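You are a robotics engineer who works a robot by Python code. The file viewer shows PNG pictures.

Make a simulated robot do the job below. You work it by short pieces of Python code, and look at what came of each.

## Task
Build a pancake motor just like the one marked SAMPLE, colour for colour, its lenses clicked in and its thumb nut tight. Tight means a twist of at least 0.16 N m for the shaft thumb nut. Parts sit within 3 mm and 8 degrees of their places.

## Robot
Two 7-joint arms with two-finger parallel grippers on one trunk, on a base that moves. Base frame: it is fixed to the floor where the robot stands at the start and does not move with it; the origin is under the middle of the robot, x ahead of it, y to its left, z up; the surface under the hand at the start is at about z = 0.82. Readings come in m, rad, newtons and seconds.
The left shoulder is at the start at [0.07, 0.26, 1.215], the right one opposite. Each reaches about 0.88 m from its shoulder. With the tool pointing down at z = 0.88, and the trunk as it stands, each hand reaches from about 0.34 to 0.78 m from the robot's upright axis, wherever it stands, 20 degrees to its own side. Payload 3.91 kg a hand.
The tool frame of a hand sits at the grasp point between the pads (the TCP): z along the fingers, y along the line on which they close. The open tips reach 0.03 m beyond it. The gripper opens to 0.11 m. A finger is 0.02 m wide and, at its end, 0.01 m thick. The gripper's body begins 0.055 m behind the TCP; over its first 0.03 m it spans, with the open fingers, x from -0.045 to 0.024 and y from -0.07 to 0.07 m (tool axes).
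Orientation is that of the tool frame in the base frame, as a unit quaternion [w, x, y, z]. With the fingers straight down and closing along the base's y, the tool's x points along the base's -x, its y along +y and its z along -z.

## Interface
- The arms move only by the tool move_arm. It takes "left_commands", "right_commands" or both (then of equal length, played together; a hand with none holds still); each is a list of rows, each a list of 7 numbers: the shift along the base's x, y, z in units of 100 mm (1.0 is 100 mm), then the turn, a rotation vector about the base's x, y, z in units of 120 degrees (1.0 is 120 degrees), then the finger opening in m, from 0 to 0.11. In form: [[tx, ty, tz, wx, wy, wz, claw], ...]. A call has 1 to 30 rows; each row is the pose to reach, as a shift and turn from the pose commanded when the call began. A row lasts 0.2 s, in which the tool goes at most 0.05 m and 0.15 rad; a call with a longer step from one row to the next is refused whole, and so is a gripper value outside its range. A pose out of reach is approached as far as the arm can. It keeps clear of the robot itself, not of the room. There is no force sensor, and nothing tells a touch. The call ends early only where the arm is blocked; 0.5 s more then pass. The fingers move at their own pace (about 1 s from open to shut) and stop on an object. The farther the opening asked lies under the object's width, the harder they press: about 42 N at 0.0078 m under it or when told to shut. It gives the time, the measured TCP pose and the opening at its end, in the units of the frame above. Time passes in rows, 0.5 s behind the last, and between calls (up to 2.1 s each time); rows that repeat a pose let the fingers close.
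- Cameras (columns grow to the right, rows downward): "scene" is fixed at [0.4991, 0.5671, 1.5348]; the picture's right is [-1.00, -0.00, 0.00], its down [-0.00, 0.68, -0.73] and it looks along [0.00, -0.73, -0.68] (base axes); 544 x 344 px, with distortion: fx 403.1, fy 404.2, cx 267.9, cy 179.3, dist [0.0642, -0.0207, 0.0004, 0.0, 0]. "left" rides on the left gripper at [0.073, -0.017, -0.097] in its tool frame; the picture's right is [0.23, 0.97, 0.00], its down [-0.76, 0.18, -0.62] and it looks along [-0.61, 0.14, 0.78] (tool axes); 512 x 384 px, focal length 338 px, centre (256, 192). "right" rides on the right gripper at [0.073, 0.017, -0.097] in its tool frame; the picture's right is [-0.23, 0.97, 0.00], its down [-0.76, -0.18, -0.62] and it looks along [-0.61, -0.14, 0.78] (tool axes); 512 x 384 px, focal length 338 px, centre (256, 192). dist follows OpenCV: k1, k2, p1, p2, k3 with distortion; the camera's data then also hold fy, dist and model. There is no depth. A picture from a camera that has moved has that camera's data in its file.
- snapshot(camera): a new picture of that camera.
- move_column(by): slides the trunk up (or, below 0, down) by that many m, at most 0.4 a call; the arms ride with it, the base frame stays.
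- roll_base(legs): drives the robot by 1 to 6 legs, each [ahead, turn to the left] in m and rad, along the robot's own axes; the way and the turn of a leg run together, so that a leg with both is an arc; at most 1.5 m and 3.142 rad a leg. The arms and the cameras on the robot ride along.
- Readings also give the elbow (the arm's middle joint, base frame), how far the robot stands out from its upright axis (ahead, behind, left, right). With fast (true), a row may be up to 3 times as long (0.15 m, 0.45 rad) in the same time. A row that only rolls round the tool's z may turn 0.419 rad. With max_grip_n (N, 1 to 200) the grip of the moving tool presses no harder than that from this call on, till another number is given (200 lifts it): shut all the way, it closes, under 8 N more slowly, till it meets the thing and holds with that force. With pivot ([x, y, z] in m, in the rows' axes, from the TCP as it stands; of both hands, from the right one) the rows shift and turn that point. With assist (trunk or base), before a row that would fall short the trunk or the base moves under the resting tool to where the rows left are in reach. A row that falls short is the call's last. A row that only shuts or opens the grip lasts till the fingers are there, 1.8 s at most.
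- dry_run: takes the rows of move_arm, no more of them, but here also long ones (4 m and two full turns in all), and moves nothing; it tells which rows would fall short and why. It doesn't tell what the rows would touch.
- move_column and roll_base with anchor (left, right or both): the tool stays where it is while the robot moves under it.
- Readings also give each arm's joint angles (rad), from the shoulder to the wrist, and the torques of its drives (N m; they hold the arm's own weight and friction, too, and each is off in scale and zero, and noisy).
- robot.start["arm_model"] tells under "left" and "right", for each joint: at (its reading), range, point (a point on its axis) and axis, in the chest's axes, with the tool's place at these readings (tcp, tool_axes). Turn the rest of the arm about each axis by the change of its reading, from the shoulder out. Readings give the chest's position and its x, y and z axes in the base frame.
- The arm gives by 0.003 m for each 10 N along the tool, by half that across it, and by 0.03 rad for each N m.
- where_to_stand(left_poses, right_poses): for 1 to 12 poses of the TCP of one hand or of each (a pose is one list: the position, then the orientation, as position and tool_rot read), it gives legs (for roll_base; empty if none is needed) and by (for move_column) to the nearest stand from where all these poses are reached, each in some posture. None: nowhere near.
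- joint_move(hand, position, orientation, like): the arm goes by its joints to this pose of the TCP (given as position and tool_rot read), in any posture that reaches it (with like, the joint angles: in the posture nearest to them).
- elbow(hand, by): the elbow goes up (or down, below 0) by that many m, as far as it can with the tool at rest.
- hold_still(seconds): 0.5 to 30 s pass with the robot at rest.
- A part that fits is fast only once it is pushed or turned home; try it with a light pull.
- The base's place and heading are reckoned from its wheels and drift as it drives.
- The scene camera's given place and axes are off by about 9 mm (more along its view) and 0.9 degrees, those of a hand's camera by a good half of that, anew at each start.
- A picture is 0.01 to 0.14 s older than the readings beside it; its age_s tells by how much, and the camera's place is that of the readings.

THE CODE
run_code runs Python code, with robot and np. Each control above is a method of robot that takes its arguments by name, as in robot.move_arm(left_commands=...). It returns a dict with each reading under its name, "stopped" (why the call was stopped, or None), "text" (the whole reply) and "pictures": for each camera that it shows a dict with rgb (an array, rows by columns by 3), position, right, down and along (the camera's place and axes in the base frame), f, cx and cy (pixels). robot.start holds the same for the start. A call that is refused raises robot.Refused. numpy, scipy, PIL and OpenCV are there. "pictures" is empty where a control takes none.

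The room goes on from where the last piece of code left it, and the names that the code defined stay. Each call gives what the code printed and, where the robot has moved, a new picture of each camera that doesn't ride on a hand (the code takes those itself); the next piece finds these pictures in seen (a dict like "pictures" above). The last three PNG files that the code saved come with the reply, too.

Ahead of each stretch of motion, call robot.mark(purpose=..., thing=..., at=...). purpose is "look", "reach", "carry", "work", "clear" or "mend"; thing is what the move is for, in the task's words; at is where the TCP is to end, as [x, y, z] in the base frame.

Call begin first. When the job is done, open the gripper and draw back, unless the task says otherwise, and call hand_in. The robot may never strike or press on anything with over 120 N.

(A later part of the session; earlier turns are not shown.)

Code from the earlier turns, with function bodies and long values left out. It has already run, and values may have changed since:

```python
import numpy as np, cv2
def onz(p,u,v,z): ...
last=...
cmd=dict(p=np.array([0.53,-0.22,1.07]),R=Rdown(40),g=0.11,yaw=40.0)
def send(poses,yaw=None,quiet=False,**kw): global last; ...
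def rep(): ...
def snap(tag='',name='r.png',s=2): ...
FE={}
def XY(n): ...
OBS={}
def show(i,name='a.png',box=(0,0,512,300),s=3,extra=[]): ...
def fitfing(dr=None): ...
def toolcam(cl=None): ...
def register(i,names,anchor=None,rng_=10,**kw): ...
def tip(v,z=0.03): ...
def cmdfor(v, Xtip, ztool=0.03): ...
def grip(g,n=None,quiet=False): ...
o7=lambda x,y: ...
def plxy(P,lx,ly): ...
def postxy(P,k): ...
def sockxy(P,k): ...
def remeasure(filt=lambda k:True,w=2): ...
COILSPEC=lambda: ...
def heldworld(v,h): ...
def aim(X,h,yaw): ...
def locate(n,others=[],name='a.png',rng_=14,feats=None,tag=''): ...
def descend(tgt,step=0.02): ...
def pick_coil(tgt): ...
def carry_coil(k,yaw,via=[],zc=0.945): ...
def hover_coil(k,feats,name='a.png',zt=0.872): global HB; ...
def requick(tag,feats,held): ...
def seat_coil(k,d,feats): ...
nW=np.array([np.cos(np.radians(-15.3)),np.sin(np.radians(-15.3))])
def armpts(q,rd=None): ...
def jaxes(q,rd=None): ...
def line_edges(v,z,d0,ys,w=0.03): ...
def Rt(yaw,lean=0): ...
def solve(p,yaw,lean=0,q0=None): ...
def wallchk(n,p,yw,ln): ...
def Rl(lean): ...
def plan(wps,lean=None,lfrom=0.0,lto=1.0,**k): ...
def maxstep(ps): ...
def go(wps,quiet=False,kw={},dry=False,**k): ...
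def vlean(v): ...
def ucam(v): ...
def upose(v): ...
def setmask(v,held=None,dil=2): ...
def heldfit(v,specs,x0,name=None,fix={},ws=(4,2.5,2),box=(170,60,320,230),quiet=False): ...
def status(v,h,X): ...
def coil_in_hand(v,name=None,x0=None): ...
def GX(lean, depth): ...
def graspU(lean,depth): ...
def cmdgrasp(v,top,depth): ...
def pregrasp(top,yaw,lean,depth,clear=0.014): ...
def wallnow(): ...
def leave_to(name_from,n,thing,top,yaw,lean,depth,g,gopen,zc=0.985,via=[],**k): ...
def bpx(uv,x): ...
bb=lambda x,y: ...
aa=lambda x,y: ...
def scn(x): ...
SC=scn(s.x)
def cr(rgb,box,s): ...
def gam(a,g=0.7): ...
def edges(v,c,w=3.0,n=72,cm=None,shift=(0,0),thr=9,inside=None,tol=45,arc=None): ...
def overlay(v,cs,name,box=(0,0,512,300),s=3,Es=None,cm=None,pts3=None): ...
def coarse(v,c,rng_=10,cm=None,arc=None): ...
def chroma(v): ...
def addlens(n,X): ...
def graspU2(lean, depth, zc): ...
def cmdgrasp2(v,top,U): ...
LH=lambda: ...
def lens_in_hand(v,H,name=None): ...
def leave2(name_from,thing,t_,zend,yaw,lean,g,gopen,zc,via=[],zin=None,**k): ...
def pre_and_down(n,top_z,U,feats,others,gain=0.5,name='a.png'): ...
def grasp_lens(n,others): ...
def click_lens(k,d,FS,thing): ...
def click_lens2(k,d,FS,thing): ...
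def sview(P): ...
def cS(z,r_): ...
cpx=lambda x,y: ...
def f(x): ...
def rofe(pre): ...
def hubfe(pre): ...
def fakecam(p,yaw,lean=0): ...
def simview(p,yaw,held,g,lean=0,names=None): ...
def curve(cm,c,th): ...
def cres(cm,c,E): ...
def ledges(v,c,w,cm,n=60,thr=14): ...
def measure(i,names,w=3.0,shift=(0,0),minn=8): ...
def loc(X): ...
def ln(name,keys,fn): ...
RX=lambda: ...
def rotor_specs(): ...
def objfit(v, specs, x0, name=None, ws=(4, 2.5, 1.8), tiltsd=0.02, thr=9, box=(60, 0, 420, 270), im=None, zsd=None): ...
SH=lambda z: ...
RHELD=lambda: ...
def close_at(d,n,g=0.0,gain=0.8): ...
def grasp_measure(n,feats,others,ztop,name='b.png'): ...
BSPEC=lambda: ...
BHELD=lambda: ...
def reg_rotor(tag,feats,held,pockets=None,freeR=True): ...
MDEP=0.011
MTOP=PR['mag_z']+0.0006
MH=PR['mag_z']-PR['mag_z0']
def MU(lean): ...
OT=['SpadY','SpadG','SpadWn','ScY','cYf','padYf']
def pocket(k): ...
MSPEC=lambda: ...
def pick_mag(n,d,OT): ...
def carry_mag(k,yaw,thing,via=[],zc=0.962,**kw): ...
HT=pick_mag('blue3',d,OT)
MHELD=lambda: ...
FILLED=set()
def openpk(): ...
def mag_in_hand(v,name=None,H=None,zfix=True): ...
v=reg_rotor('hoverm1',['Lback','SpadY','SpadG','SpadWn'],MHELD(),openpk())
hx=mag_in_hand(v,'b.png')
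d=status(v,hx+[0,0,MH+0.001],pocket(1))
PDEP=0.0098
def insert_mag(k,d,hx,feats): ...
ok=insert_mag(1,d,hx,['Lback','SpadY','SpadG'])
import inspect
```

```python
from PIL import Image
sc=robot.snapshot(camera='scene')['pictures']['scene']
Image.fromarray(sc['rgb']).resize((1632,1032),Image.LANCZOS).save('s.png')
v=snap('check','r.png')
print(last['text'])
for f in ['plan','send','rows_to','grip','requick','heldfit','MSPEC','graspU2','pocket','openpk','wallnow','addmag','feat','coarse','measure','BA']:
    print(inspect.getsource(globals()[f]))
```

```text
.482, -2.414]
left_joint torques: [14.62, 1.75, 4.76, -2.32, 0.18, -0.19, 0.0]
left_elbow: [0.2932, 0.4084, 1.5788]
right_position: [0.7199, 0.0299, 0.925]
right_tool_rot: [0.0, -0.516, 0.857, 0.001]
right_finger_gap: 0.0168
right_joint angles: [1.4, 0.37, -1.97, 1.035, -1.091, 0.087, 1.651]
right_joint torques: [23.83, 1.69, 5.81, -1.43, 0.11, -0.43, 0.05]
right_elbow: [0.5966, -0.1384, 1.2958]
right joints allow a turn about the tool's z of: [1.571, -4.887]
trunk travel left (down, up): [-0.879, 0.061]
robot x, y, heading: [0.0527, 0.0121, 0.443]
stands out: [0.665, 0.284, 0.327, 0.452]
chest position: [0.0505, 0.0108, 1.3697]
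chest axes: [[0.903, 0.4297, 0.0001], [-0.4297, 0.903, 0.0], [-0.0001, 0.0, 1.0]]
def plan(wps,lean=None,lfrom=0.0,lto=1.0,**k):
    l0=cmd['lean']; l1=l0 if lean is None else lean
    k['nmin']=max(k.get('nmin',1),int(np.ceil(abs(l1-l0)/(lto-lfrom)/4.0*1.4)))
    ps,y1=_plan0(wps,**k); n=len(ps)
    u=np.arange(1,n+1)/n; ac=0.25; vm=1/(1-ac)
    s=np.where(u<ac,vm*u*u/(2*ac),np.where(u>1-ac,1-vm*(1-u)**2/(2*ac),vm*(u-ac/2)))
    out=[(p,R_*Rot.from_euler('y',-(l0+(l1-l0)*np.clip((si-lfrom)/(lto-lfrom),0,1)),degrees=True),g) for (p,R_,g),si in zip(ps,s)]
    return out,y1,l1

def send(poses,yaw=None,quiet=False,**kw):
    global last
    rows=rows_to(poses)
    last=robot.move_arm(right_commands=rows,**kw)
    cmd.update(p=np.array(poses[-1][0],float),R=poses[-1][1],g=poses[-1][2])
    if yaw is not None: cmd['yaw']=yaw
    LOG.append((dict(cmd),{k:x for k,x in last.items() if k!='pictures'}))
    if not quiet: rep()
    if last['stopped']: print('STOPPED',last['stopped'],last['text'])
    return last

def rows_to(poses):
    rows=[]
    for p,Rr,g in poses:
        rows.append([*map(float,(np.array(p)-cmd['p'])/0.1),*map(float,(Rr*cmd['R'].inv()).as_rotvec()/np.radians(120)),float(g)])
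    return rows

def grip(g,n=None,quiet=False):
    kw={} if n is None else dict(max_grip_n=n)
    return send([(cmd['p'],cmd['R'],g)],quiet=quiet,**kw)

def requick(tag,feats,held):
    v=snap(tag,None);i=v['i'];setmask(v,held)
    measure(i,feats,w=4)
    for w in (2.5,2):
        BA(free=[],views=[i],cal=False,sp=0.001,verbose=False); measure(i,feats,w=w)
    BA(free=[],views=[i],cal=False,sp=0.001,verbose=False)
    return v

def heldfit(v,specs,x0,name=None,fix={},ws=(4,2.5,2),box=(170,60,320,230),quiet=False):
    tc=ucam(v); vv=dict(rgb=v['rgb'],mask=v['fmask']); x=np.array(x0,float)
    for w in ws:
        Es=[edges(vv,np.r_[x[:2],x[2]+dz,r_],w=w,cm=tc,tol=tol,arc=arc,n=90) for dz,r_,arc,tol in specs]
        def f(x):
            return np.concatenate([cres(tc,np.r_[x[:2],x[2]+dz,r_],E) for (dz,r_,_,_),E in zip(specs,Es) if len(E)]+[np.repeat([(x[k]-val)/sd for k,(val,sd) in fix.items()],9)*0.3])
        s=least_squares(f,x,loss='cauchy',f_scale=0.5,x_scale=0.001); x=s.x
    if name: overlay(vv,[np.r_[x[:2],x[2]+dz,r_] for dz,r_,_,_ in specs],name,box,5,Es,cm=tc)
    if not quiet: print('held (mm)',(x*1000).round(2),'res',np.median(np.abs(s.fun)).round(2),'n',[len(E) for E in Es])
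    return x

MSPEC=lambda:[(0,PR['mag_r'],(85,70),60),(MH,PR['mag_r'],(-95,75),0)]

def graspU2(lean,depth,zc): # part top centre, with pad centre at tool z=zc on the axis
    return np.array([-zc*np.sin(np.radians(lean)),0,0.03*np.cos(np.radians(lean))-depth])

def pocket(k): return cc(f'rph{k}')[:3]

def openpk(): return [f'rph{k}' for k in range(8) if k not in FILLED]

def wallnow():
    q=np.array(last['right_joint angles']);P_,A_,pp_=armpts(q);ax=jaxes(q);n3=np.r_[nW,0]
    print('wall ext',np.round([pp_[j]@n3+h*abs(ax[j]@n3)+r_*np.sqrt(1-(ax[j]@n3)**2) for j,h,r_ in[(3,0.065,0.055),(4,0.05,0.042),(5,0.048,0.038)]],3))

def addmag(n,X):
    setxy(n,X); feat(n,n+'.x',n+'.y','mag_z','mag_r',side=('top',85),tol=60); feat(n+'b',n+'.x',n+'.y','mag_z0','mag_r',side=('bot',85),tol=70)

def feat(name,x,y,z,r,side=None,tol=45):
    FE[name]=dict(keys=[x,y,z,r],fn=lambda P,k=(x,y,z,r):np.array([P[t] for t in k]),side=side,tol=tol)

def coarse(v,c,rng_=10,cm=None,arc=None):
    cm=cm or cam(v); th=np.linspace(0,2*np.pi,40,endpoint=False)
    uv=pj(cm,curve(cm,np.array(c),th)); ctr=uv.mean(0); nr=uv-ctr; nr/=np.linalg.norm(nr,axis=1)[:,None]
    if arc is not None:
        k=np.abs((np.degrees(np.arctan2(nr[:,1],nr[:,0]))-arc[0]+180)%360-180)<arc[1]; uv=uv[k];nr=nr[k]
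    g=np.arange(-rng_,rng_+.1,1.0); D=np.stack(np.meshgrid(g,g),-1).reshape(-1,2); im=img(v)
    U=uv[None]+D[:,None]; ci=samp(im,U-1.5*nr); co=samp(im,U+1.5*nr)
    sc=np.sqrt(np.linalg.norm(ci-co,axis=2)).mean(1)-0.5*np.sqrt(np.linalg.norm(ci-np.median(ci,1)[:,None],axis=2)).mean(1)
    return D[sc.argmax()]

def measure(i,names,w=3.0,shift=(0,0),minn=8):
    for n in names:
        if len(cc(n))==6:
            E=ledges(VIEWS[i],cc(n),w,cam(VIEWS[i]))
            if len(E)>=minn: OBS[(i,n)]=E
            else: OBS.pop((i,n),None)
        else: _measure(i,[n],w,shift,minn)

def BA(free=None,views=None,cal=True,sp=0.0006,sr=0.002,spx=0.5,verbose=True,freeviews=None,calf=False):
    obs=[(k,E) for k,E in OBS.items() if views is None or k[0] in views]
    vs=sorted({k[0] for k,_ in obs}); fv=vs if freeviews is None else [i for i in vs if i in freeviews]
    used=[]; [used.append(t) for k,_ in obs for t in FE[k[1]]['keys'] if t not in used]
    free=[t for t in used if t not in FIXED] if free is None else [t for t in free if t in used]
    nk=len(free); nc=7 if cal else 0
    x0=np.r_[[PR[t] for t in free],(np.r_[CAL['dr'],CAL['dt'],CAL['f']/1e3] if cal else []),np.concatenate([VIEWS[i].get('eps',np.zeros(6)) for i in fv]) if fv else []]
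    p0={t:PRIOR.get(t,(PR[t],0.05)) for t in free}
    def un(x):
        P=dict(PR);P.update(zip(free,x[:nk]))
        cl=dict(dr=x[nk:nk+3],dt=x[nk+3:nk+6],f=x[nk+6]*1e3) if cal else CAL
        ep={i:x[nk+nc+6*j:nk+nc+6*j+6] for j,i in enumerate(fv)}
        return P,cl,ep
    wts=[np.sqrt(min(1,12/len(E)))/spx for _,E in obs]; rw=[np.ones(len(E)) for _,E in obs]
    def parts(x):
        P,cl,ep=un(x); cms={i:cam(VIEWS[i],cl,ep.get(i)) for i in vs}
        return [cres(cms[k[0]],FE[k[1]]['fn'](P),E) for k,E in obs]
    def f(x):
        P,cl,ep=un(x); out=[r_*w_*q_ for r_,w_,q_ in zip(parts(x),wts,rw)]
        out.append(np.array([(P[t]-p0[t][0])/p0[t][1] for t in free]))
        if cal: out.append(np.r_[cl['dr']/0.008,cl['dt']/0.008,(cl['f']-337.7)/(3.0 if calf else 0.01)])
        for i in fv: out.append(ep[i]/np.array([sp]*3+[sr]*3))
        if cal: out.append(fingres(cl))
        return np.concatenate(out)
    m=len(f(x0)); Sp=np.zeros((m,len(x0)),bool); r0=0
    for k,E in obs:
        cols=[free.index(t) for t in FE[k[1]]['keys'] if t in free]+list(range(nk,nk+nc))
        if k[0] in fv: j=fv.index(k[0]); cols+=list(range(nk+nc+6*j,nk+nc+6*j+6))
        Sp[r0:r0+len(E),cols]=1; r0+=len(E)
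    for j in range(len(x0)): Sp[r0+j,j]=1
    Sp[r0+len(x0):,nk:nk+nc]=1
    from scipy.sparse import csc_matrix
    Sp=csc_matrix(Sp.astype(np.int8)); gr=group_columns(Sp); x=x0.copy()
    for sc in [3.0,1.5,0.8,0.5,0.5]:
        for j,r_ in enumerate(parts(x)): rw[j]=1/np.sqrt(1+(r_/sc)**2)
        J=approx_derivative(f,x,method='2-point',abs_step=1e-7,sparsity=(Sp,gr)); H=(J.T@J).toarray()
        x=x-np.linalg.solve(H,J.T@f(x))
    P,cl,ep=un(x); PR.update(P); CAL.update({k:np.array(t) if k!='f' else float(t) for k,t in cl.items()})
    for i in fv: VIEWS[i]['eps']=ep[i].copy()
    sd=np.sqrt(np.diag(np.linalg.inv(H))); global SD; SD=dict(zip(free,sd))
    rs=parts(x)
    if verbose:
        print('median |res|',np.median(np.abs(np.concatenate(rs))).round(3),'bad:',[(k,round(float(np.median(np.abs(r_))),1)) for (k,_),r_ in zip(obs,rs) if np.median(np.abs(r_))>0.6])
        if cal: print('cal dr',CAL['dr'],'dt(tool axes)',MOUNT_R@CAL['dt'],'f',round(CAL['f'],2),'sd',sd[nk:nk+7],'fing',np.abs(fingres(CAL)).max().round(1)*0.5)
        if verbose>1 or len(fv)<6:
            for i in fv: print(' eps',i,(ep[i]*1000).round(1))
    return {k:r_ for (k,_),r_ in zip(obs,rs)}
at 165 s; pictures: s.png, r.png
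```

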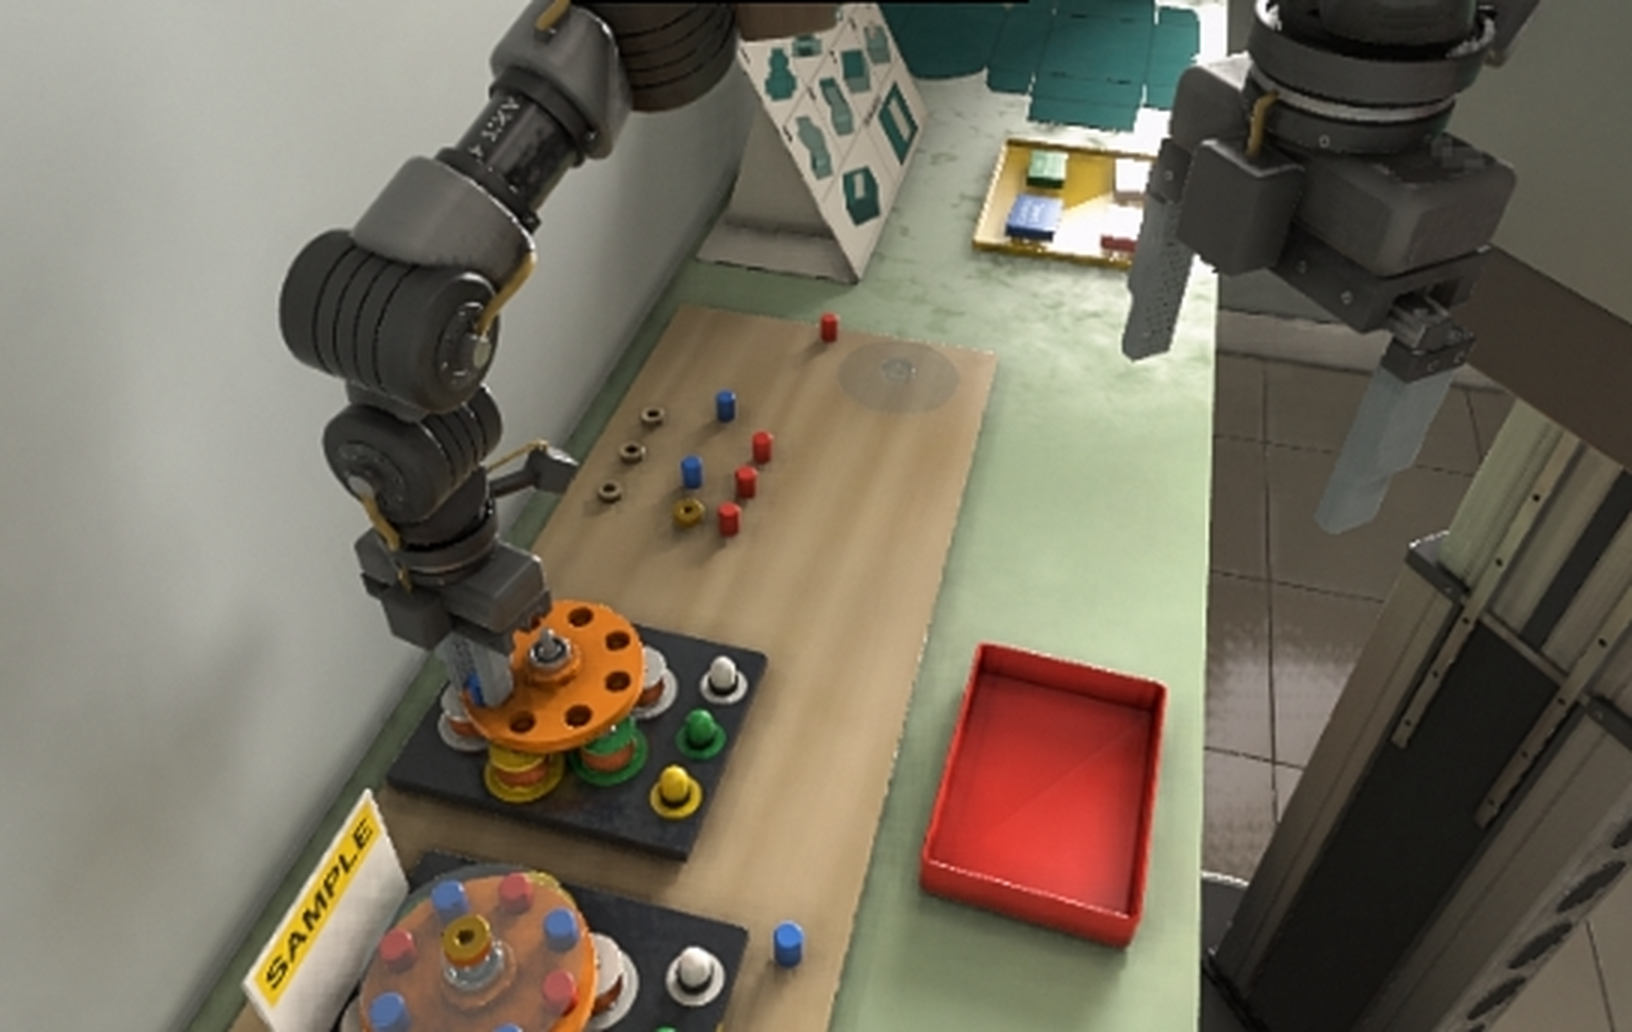

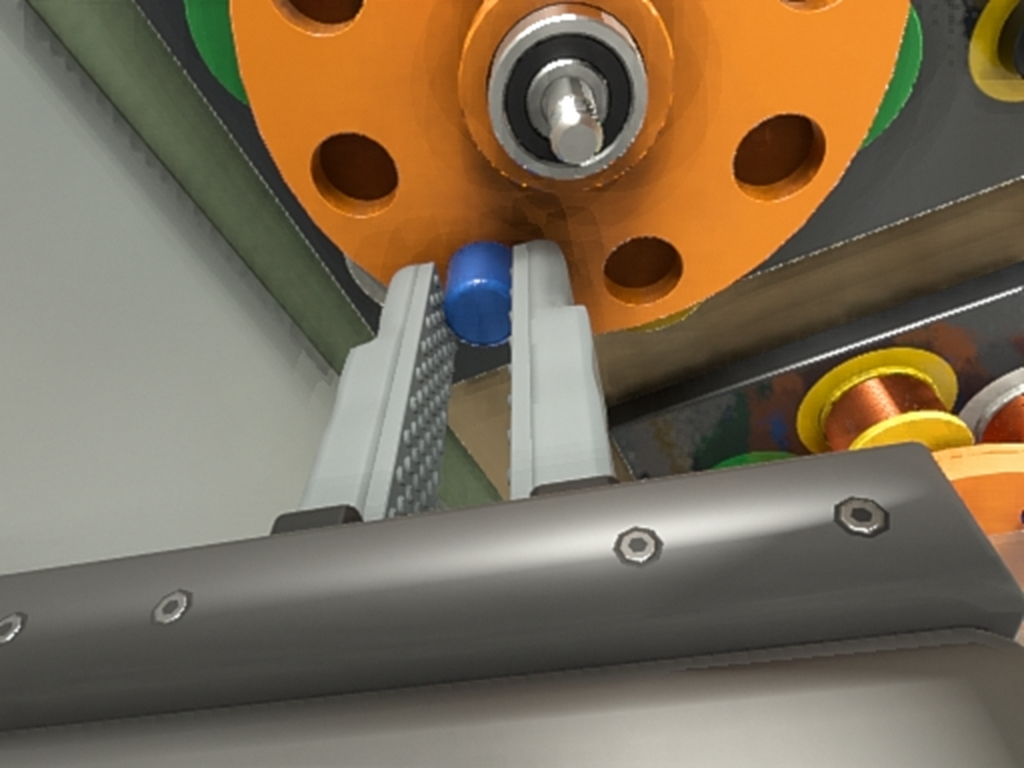

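```python
a=onz(SC,748/3,932/3,0.8478);b=onz(SC,728/3,1030/3,0.8478);print(a,b)
e=(b-a)[:2];e/=np.linalg.norm(e);nrm=np.array([-e[1],e[0]]);print('edge dir',np.degrees(np.arctan2(e[1],e[0])),'dist',(XY('blue4')-a[:2])@nrm,'along',(XY('blue4')-a[:2])@e)
print('scene blue4',onz(SC,788/3,932/3,MTOP))
for yaw in (40,50,60,90,110,130,150):
    q=solve(np.r_[XY('blue4'),0.876],yaw); print(yaw,q)
print([ (k[0],k[1]) for k in OBS if k[1].startswith('blue4')])
print([f for f in FE])
Image.fromarray(sc['rgb']).crop((180,90,340,200)).resize((1280,880),Image.LANCZOS).save('s.png')
```

```text
[0.533  0.1855 0.8478] [0.5423 0.2463 0.8478]
edge dir 81.3166081168947 dist 0.025013695002894555 along 0.0007055724457186241
scene blue4 [0.508  0.1903 0.8571]
40 (array([ 1.216 ,  0.0275, -1.8335,  1.2349, -1.1978, -0.2466,  2.5246]), np.float64(0.00047687584858465077), np.float64(0.268307850900531))
50 (array([ 1.2311,  0.023 , -1.8651,  1.2416, -1.1772, -0.226 ,  2.3663]), np.float64(0.00043174010949382797), np.float64(0.2888826162604061))
60 (array([ 1.243 ,  0.0191, -1.89  ,  1.2469, -1.1607, -0.2099,  2.2048]), np.float64(0.0004010563667237401), np.float64(0.3054098467766331))
90 (array([ 1.2635,  0.0118, -1.9331,  1.2561, -1.1314, -0.1827,  1.7042]), np.float64(0.00036010486874313416), np.float64(0.3347197473789203))
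110 (array([ 1.2688,  0.0098, -1.9443,  1.2586, -1.1236, -0.1758,  1.3612]), np.float64(0.0003522330597504667), np.float64(0.34246392582005347))
130 (array([ 1.2708,  0.0091, -1.9485,  1.2596, -1.1207, -0.1732,  1.0144]), np.float64(0.00034961368957129923), np.float64(0.3453798550538212))
150 (array([ 1.2713,  0.009 , -1.9495,  1.2598, -1.1199, -0.1726,  0.6659]), np.float64(0.00034892965571591754), np.float64(0.3461365162246033))
[(11, 'blue4'), (11, 'blue4b')]
['G1', 'G1h', 'G1b', 'W1old', 'W1oldh', 'W1oldb', 'W1', 'W1h', 'W1b', 'Y1', 'Y1h', 'Y1b', 'red1', 'red1b', 'red2', 'red2b', 'red3', 'red3b', 'blue1', 'blue1b', 'blue2', 'blue2b', 'nut', 'bear', 'padWn', 'postWn', 'padY', 'postY', 'padG', 'postG', 'padWf', 'postWf', 'padYf', 'postYf', 'padGn', 'postGn', 'spW', 'spG', 'spY', 'Y2', 'Y2h', 'Y2b', 'blue4', 'blue4b', 'blue3', 'blue3b', 'W1g', 'W1gh', 'W1gb', 'hous', 'shaft', 'skW', 'skG', 'skY', 'cWn', 'cY', 'cG', 'cWf', 'cYf', 'cGn', 'W2', 'W2h', 'W2b', 'G2', 'G2h', 'G2b', 'red4', 'red4b', 'lY', 'lYb', 'lW', 'lWb', 'lG', 'lGb', 'bear2', 'bear3', 'bearb', 'SpadY', 'SpadWn', 'SpadG', 'SpadGn', 'SspW', 'SspG', 'SspY', 'ScY', 'ScWn', 'roh0', 'roh1', 'roh2', 'roh3', 'roh4', 'roh5', 'roh6', 'roh7', 'rotop', 'robot', 'rohub', 'ropock', 'robore', 'Lback', 'Lleft', 'Lright', 'Lfront', 'ldW', 'ldG', 'ldY', 'rph0', 'rph1', 'rph2', 'rph3', 'rph4', 'rph5', 'rph6', 'rph7', 'rptop', 'rpbot', 'rphub', 'rppock', 'rpbore']
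at 165 s; pictures: s.png
```

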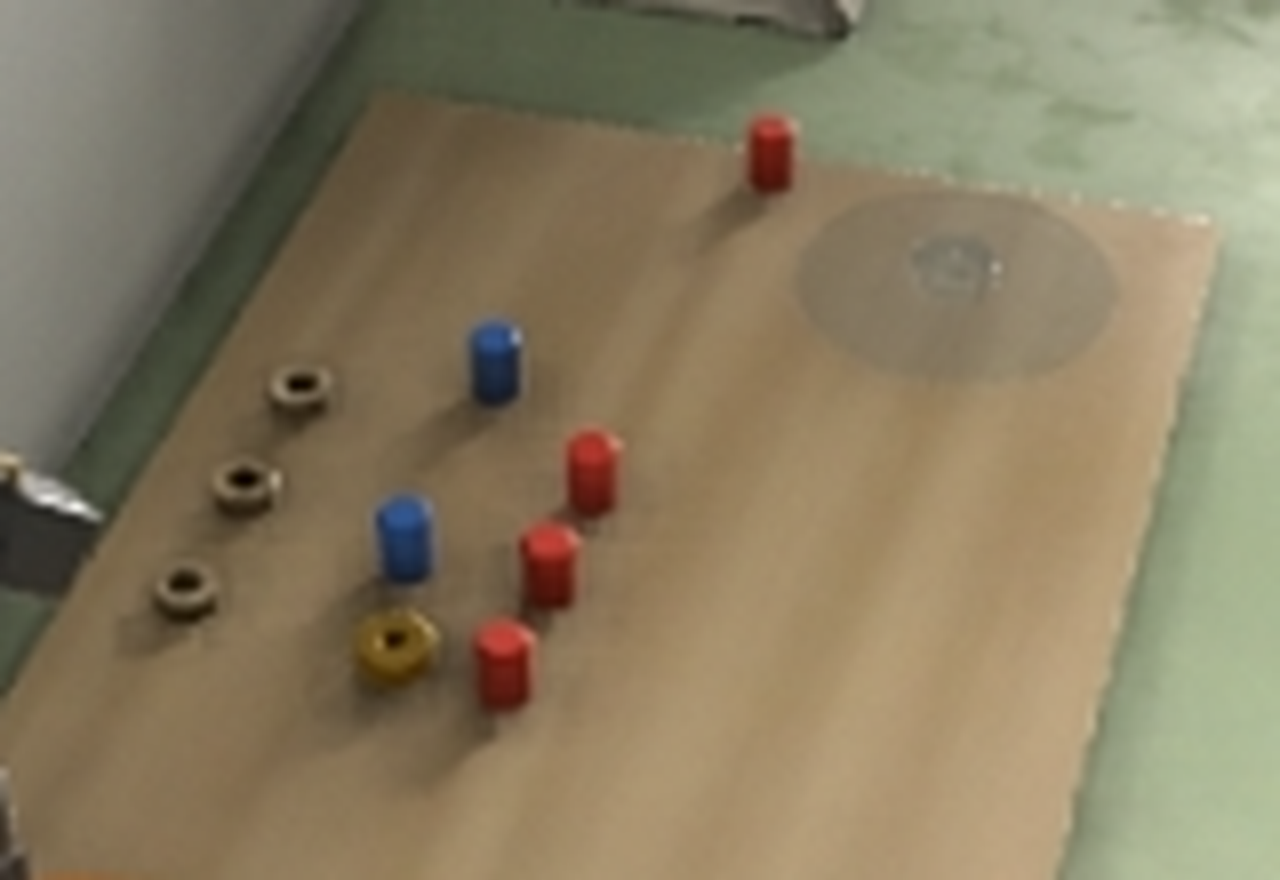

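```python
n='blue4';yaw=40
t_=aim(np.r_[XY(n),MTOP+MDEP+0.016],MU(0),yaw);print(t_)
leave2('blue magnet','blue magnet',t_,0.876,yaw,0,0.030,0.025,0.962,zin=0.955)
v=snap('hov','a.png')
```

```text
[0.5084 0.1899 0.9031]
t 169.0 pos [0.5102 0.189  0.9038] err mm [ 1.8 -0.9  0.7] rot [-0.002 -0.001  0.002] gap 0.0295 
  q [ 1.286  0.037 -1.864  1.321 -1.21  -0.201  2.602] tq [23.15 -0.06  7.06  0.1   0.06 -0.44  0.08]
wall ext [0.589 0.518 0.495]
view 86 hov
at 169 s; pictures: scene, a.png
```

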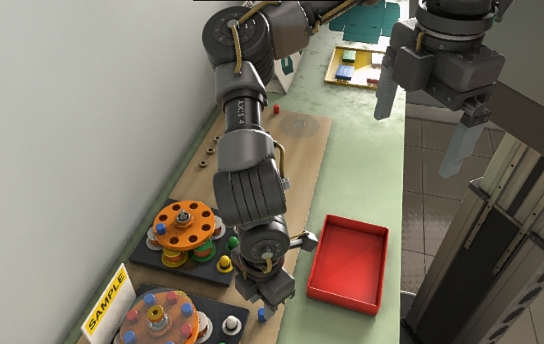

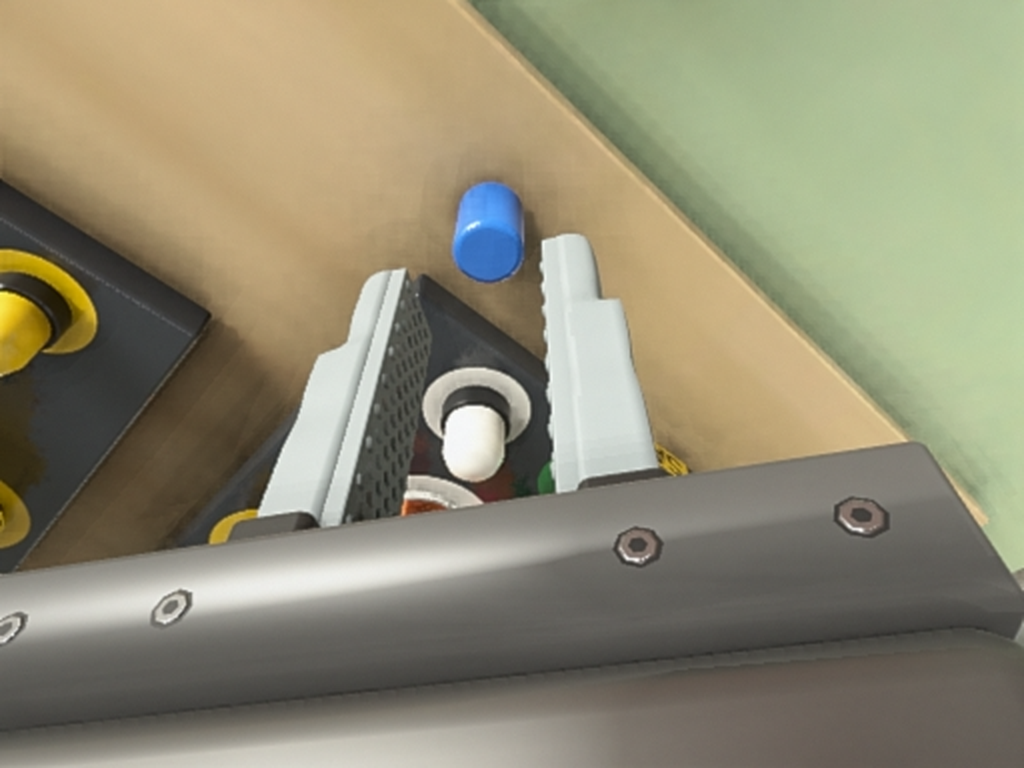

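```python
OT=['SspW','spY','ldY']
d=pre_and_down(n,MTOP,MU(0),[n,n+'b'],OT)
```

```text
view 87 preblue4
shift [-1.  0.] eps [ 0.   0.2 -0.8  0.5  0.3  0.6] good True
view 88 downblue4
true-cmd mm [-0.21  1.11  1.29] tilt [-0.0033  0.001   0.0036] target-held mm [ 0.8  -0.88 -1.12]
at 170 s; pictures: scene, b.png, a.png
```

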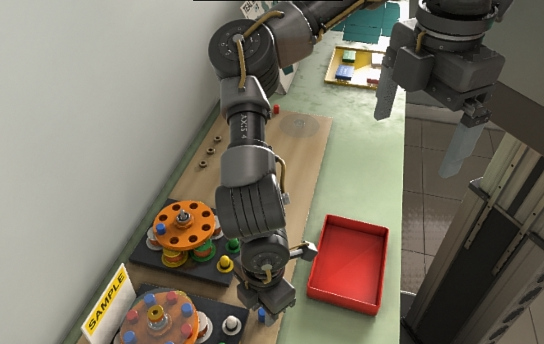

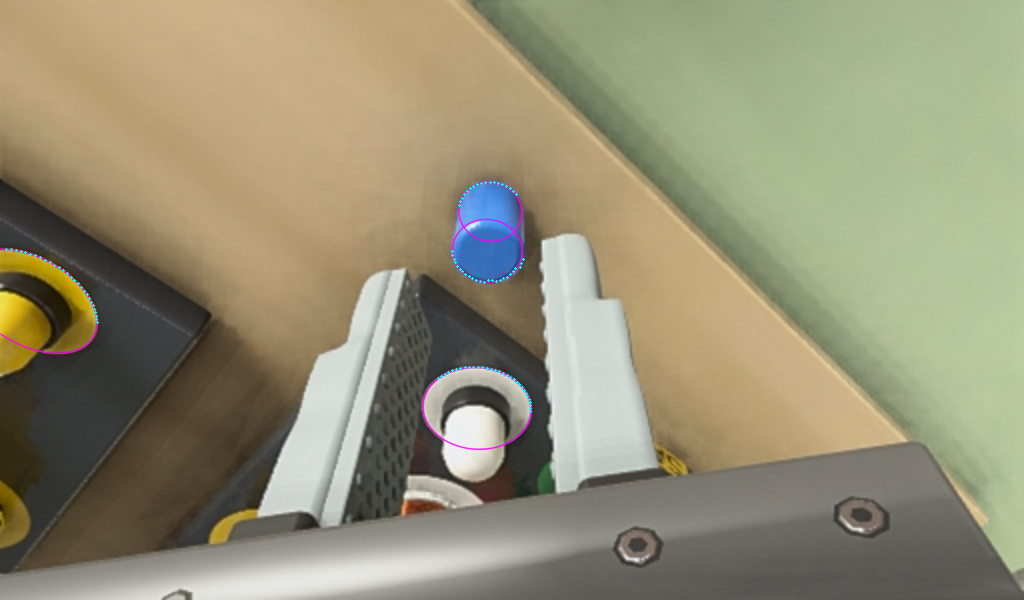

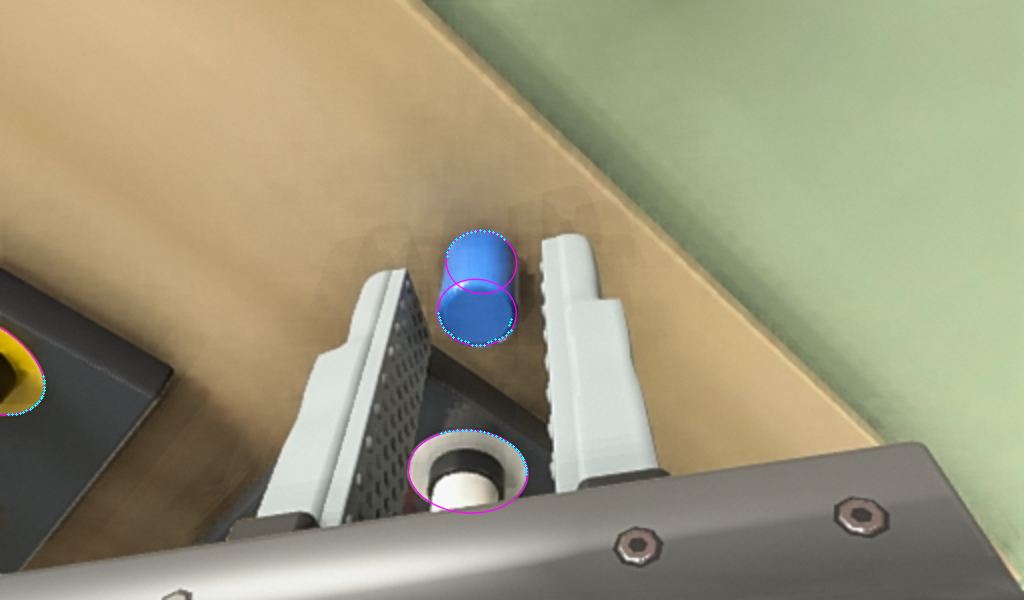

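```python
HT=pick_mag(n,d,OT)
k=3
carry_mag(k,65,'blue magnet')
F=['Lback','spY','spG','ldY','ldG','spW']
v=reg_rotor('hovm3',F,MHELD(),openpk()); hx=mag_in_hand(v,'b.png'); d=status(v,hx+[0,0,MH+0.001],pocket(k));show(v['i'],'a.png',s=2)
```

```text
t 171.2 pos [0.508  0.1884 0.8779] err mm [-0.4 -0.7  2. ] rot [-0.001  0.002  0.002] gap 0.0168 
  q [ 1.239  0.023 -1.885  1.251 -1.166 -0.216  2.552] tq [22.58 -1.45  6.23  0.15  0.   -0.46  0.07]
view 89 graspblue4
top in hand [ 0.18  0.15 19.89] moved [ 0.1 -0.3] eps [-0.4  1.  -0.2 -0.4  0.   1. ]
t 173.6 pos [0.654  0.0483 0.9409] err mm [ 0.  -1.   1.1] rot [ 0.    -0.004 -0.001] gap 0.0168 
  q [ 1.443  0.408 -1.972  1.379 -1.105 -0.035  1.868] tq [24.07  1.48  7.02 -1.34 -0.06 -0.45  0.05]
wall ext [0.676 0.675 0.661]
view 90 hovm3
{'Lback': (18, 1.08), 'spY': (33, 0.07), 'spG': (16, 0.09), 'ldY': (20, 0.21), 'rph0': (54, 0.11), 'rph3': (21, 0.14), 'rph4': (63, 0.17), 'rph7': (61, 0.1), 'rptop': (24, 0.16)}
rotor off-centre mm [-0.58  0.02] z 0.8897 angle 0.58 eps [-1.1  0.5  0.   0.1  0.5  1.2]
held (mm) [ 0.26  0.32 19.86] res 0.07 n [13, 30]
true-cmd mm [ 1.12 -0.12  0.75] tilt [-0.0004 -0.0049 -0.0018] target-held mm [-2.31  0.08 -7.16]
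at 174 s; pictures: scene, b.png, a.png
```

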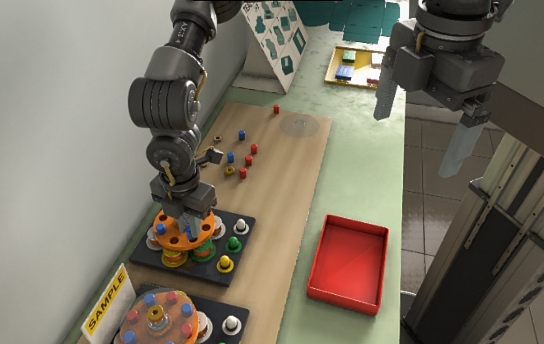

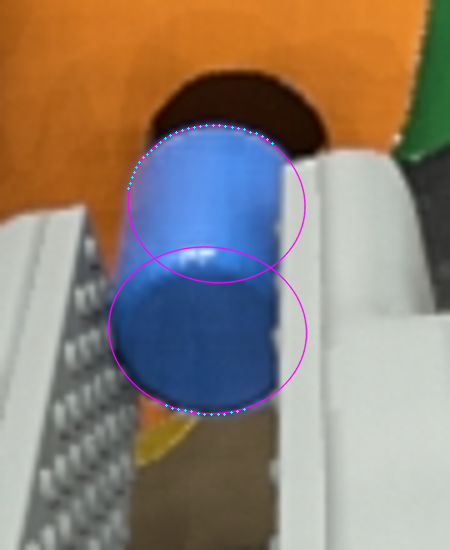

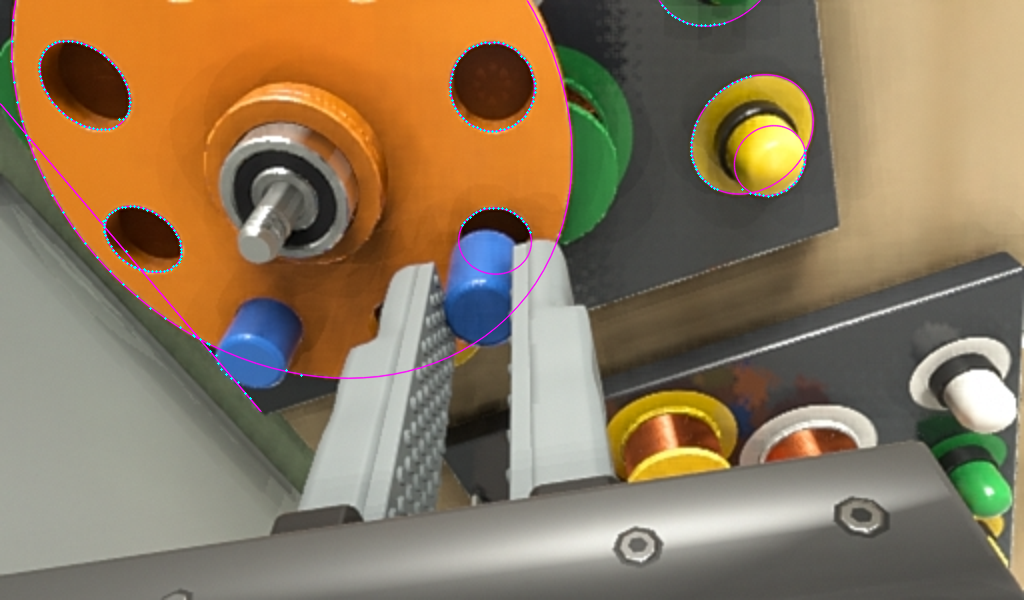

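```python
F=['spY','spG','ldY']
ok=insert_mag(k,d,hx,F);print(ok)
```

```text
view 91 inm
held (mm) [ 0.26  0.31 19.72] res 0.02 n [13]
true-cmd mm [-0.63 -0.55  1.  ] tilt [-0.001  -0.0051 -0.0066] target-held mm [1.38 0.48 4.11]
view 92 seatm
held (mm) [ 0.26  0.33 19.15] res 0.02 n [13]
true-cmd mm [ 0.21 -0.15  1.86] tilt [ 0.0009 -0.0064 -0.0042] target-held mm [-0.18 -0.26  8.37]
t 175.7 pos [0.6526 0.0486 0.9249] err mm [-0.1 -1.   2.5] rot [-0.005 -0.008 -0.003] gap 0.0168 
  q [ 1.412  0.394 -1.977  1.347 -1.086 -0.051  1.855] tq [20.71  0.79  6.06 -0.38  0.57  0.01  0.03]
True
at 176 s; pictures: scene, a.png
```

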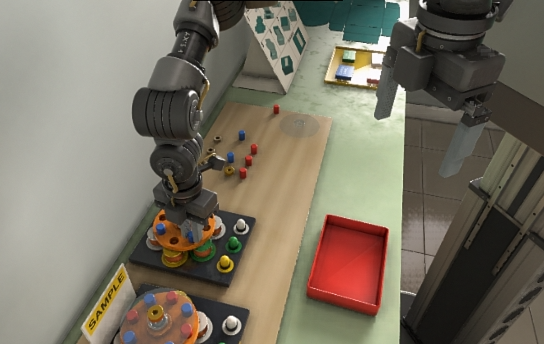

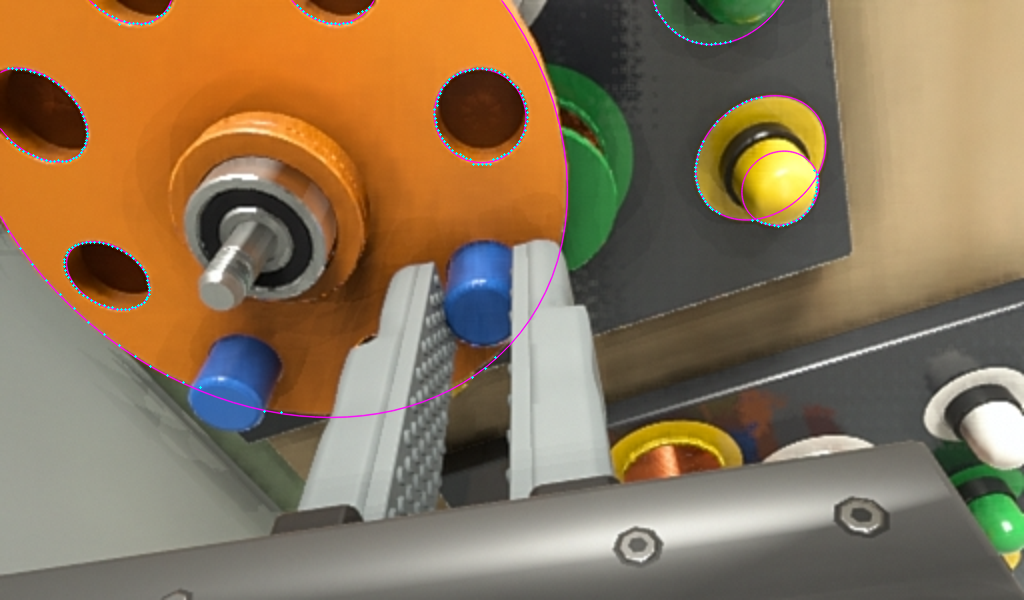

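```python
PDEP=0.0090
n='blue2';yaw=35
t_=aim(np.r_[XY(n),MTOP+MDEP+0.016],MU(0),yaw);print(t_)
leave2('blue magnet','blue magnet',t_,0.876,yaw,0,0.032,0.025,0.97,via=[np.array([0.635,-0.06,0.97])],zin=0.94)
OT=['red1','red1b','red2','red2b','red3','red3b','nut','blue1','blue1b']
v=locate(n,OT)
```

```text
[ 0.5998 -0.2567  0.9031]
t 179.8 pos [ 0.6016 -0.2571  0.9023] err mm [ 1.8 -0.4 -0.8] rot [0.    0.    0.005] gap 0.0313 
  q [ 1.333  1.159 -2.049  1.791 -0.902 -0.236  1.976] tq [14.12  4.39  6.65  0.33 -0.05 -0.35  0.02]
wall ext [0.691 0.727 0.698]
view 93 preblue2
shift px [0. 0.] moved mm [0.01 0.01] eps [-0.5 -0.2  0.  -0.7 -0.1 -0.2] n [26, 22]
at 180 s; pictures: scene, a.png
```

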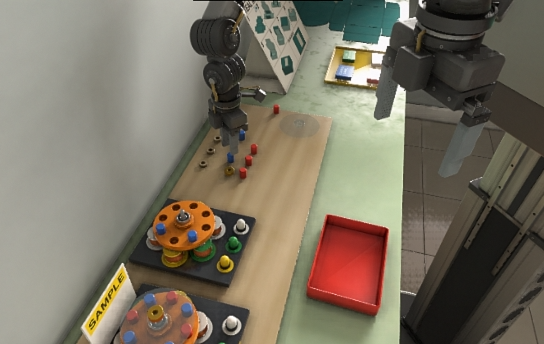

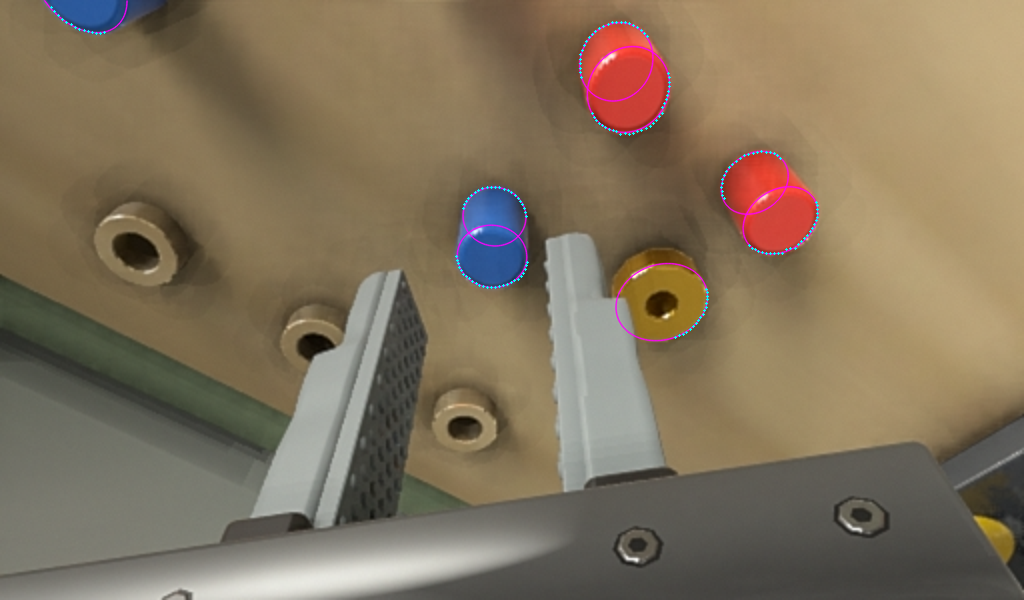

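```python
def cycle_pick(n,OT,lean=0):
    global HT
    d=pre_and_down(n,MTOP,MU(lean),[n,n+'b'],OT)
    assert d is not None and np.linalg.norm(d[:2])<0.003 and abs(d[2])<0.003
    HT=pick_mag(n,d,OT)
def cycle_hover(k,F):
    global v,hx,d
    v=reg_rotor('hovm%d'%k,F,MHELD(),openpk()); hx=mag_in_hand(v,'b.png'); d=status(v,hx+[0,0,MH+0.001],pocket(k));show(v['i'],'a.png',s=2)
OT=['red1','red1b','red2','red2b','nut']
cycle_pick(n,OT)
k=5
carry_mag(k,45,'blue magnet')
F=['spY','spG','ldY','ldG','spW','ldW']
cycle_hover(k,F)
```

```text
view 94 preblue2
shift [0. 1.] eps [-0.4 -0.2 -0.2  0.2 -0.3 -0.1] good True
view 95 downblue2
true-cmd mm [ 0.67 -0.14 -0.23] tilt [-0.0006 -0.0012  0.0012] target-held mm [-0.42 -0.5  -0.1 ]
t 181.7 pos [ 0.6017 -0.2567  0.8763] err mm [ 2.2 -0.7 -0.1] rot [-0.001  0.002  0.005] gap 0.0165 
  q [ 1.267  1.124 -2.049  1.731 -0.838 -0.239  1.951] tq [14.87  5.96  5.66 -0.15  0.01 -0.39  0.01]
view 96 graspblue2
top in hand [-0.11  0.12 20.41] moved [-0.2  0.4] eps [-1.1  0.6 -1.7 -0.3  0.6 -1. ]
t 184.7 pos [ 0.6351 -0.0183  0.9415] err mm [ 0.8 -0.9  1.6] rot [-0.003  0.001 -0.004] gap 0.0163 
  q [ 1.421  0.6   -1.93   1.606 -1.129 -0.14   2.229] tq [22.8   2.23  7.45 -0.18  0.   -0.33  0.03]
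wall ext [0.697 0.683 0.66 ]
view 97 hovm5
{'spY': (23, 0.15), 'spG': (63, 0.14), 'ldY': (20, 0.1), 'ldG': (22, 0.17), 'ldW': (8, 0.22), 'rph4': (27, 0.13), 'rph5': (16, 0.08), 'rph6': (26, 0.09), 'rph7': (11, 0.08), 'rptop': (12, 0.2)}
rotor off-centre mm [-0.77 -0.42] z 0.8897 angle 0.62 eps [ 0.2  0.3 -0.8 -0.   1.2 -0.5]
held (mm) [ 0.05  0.07 20.38] res 0.07 n [12, 29]
true-cmd mm [-0.39 -0.85  0.06] tilt [-0.0012 -0.0004 -0.0043] target-held mm [ 0.22  0.64 -6.09]
at 185 s; pictures: scene, b.png, a.png
```

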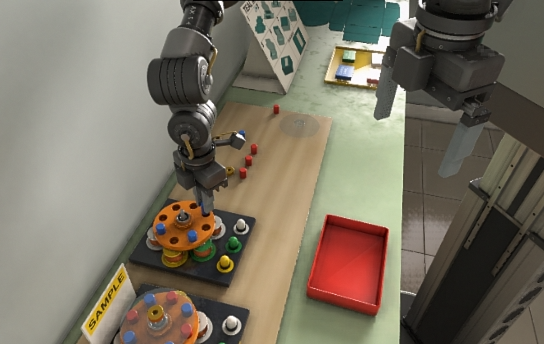

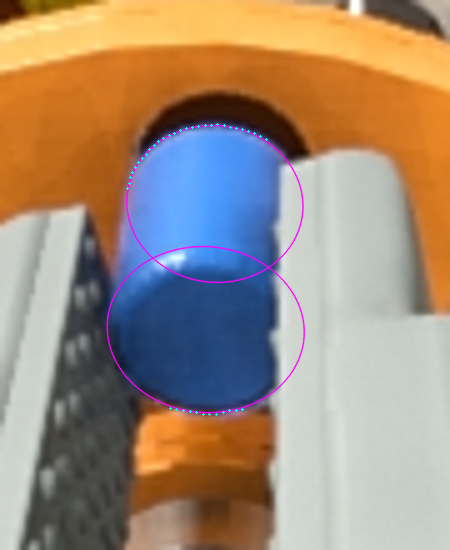

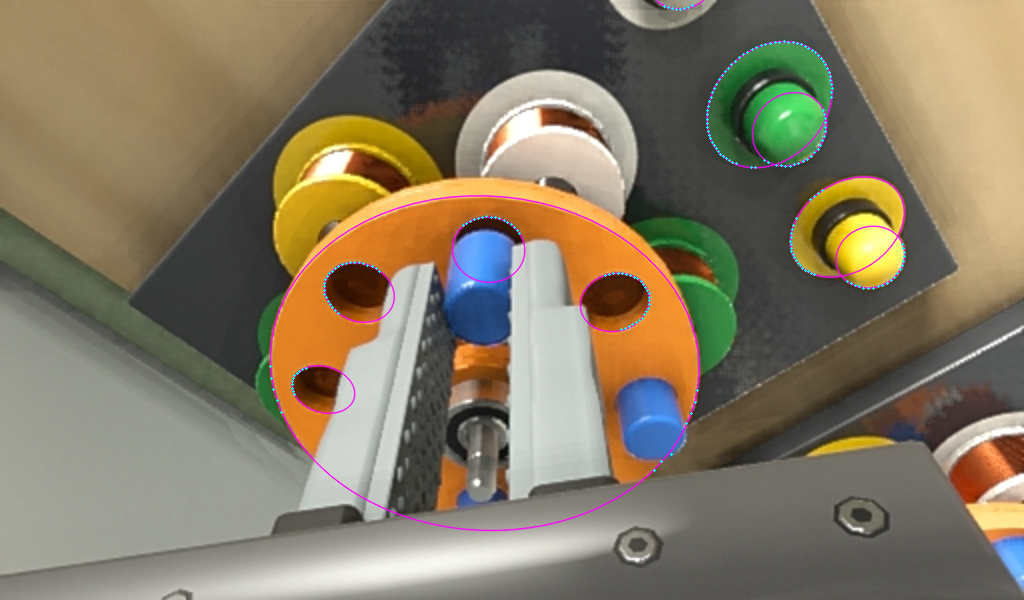

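```python
F=['spY','spG','ldY','ldG']
ok=insert_mag(k,d,hx,F);print(ok)
def wallq(q):
    P_,A_,pp_=armpts(q);ax=jaxes(q);n3=np.r_[nW,0]
    return np.round([pp_[j]@n3+h*abs(ax[j]@n3)+r_*np.sqrt(1-(ax[j]@n3)**2) for j,h,r_ in[(3,0.065,0.055),(4,0.05,0.042),(5,0.048,0.038)]],3)
for kk in (7,0,2,6,4):
    for yaw,lean in ((30,0),(45,0),(60,0),(30,5),(45,6)):
        q=solve(pocket(kk)+[0,0,0.04],yaw,lean)[0];print(kk,yaw,lean,q.round(2),wallq(q))
```

```text
view 98 inm
held (mm) [ 0.05  0.12 20.06] res 0.07 n [13]
true-cmd mm [-0.01 -0.48  0.69] tilt [-0.0007 -0.0001 -0.0032] target-held mm [-0.3  -0.34  3.55]
view 99 seatm
held (mm) [ 0.05  0.11 19.46] res 0.06 n [13]
true-cmd mm [-0.35 -0.93  1.42] tilt [-0.0005  0.0003 -0.0026] target-held mm [0.2  0.28 7.67]
t 186.8 pos [ 0.633  -0.0186  0.9264] err mm [-1.3 -1.6  2.5] rot [-0.001 -0.003 -0.004] gap 0.0163 
  q [ 1.414  0.588 -1.965  1.583 -1.089 -0.138  2.22 ] tq [21.52  2.55  6.66 -0.48  0.06 -0.4  -0.03]
True
7 30 0 [ 1.38  0.58 -1.88  1.3  -1.13 -0.04  2.22] [0.696 0.744 0.729]
7 45 0 [ 1.39  0.58 -1.91  1.3  -1.11 -0.03  1.97] [0.695 0.742 0.728]
7 60 0 [ 1.4   0.58 -1.93  1.31 -1.1  -0.02  1.72] [0.695 0.741 0.728]
7 30 5 [ 1.34  0.64 -1.8   1.39 -1.11 -0.17  2.23] [0.701 0.738 0.717]
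7 45 6 [ 1.34  0.66 -1.8   1.41 -1.07 -0.16  1.96] [0.702 0.74  0.719]
0 30 0 [ 1.38  0.48 -1.88  1.11 -1.14  0.02  2.15] [0.683 0.755 0.746]
0 45 0 [ 1.39  0.47 -1.91  1.11 -1.12  0.04  1.91] [0.682 0.753 0.745]
0 60 0 [ 1.4   0.47 -1.93  1.12 -1.11  0.05  1.65] [0.682 0.752 0.745]
0 30 5 [ 1.34  0.54 -1.79  1.22 -1.11 -0.12  2.17] [0.692 0.749 0.734]
0 45 6 [ 1.34  0.56 -1.8   1.24 -1.08 -0.1   1.9 ] [0.694 0.75  0.736]
2 30 0 [ 1.38  0.37 -1.88  1.14 -1.15 -0.01  2.3 ] [0.666 0.704 0.691]
2 45 0 [ 1.4   0.36 -1.92  1.15 -1.13  0.01  2.05] [0.665 0.701 0.691]
2 60 0 [ 1.41  0.36 -1.94  1.16 -1.12  0.03  1.8 ] [0.665 0.7   0.69 ]
2 30 5 [ 1.35  0.43 -1.81  1.25 -1.13 -0.15  2.31] [0.677 0.7   0.679]
2 45 6 [ 1.35  0.45 -1.82  1.27 -1.09 -0.14  2.05] [0.68  0.701 0.68 ]
6 30 0 [ 1.38  0.63 -1.89  1.49 -1.13 -0.12  2.34] [0.7   0.714 0.689]
6 45 0 [ 1.4   0.63 -1.92  1.49 -1.11 -0.11  2.09] [0.7   0.713 0.689]
6 60 0 [ 1.4   0.63 -1.93  1.49 -1.1  -0.1   1.83] [0.7   0.712 0.689]
6 30 5 [ 1.34  0.69 -1.82  1.56 -1.11 -0.24  2.34] [0.704 0.709 0.677]
6 45 6 [ 1.33  0.71 -1.82  1.58 -1.08 -0.23  2.07] [0.705 0.711 0.68 ]
4 30 0 [ 1.39  0.5  -1.9   1.52 -1.14 -0.14  2.5 ] [0.686 0.67  0.647]
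4 45 0 [ 1.4   0.5  -1.93  1.52 -1.12 -0.12  2.25] [0.685 0.669 0.647]
4 60 0 [ 1.42  0.49 -1.96  1.53 -1.11 -0.12  2.  ] [0.685 0.668 0.648]
4 30 5 [ 1.35  0.55 -1.85  1.59 -1.13 -0.26  2.52] [0.692 0.665 0.636]
4 45 6 [ 1.35  0.57 -1.85  1.61 -1.09 -0.26  2.24] [0.694 0.667 0.637]
at 187 s; pictures: scene, a.png
```

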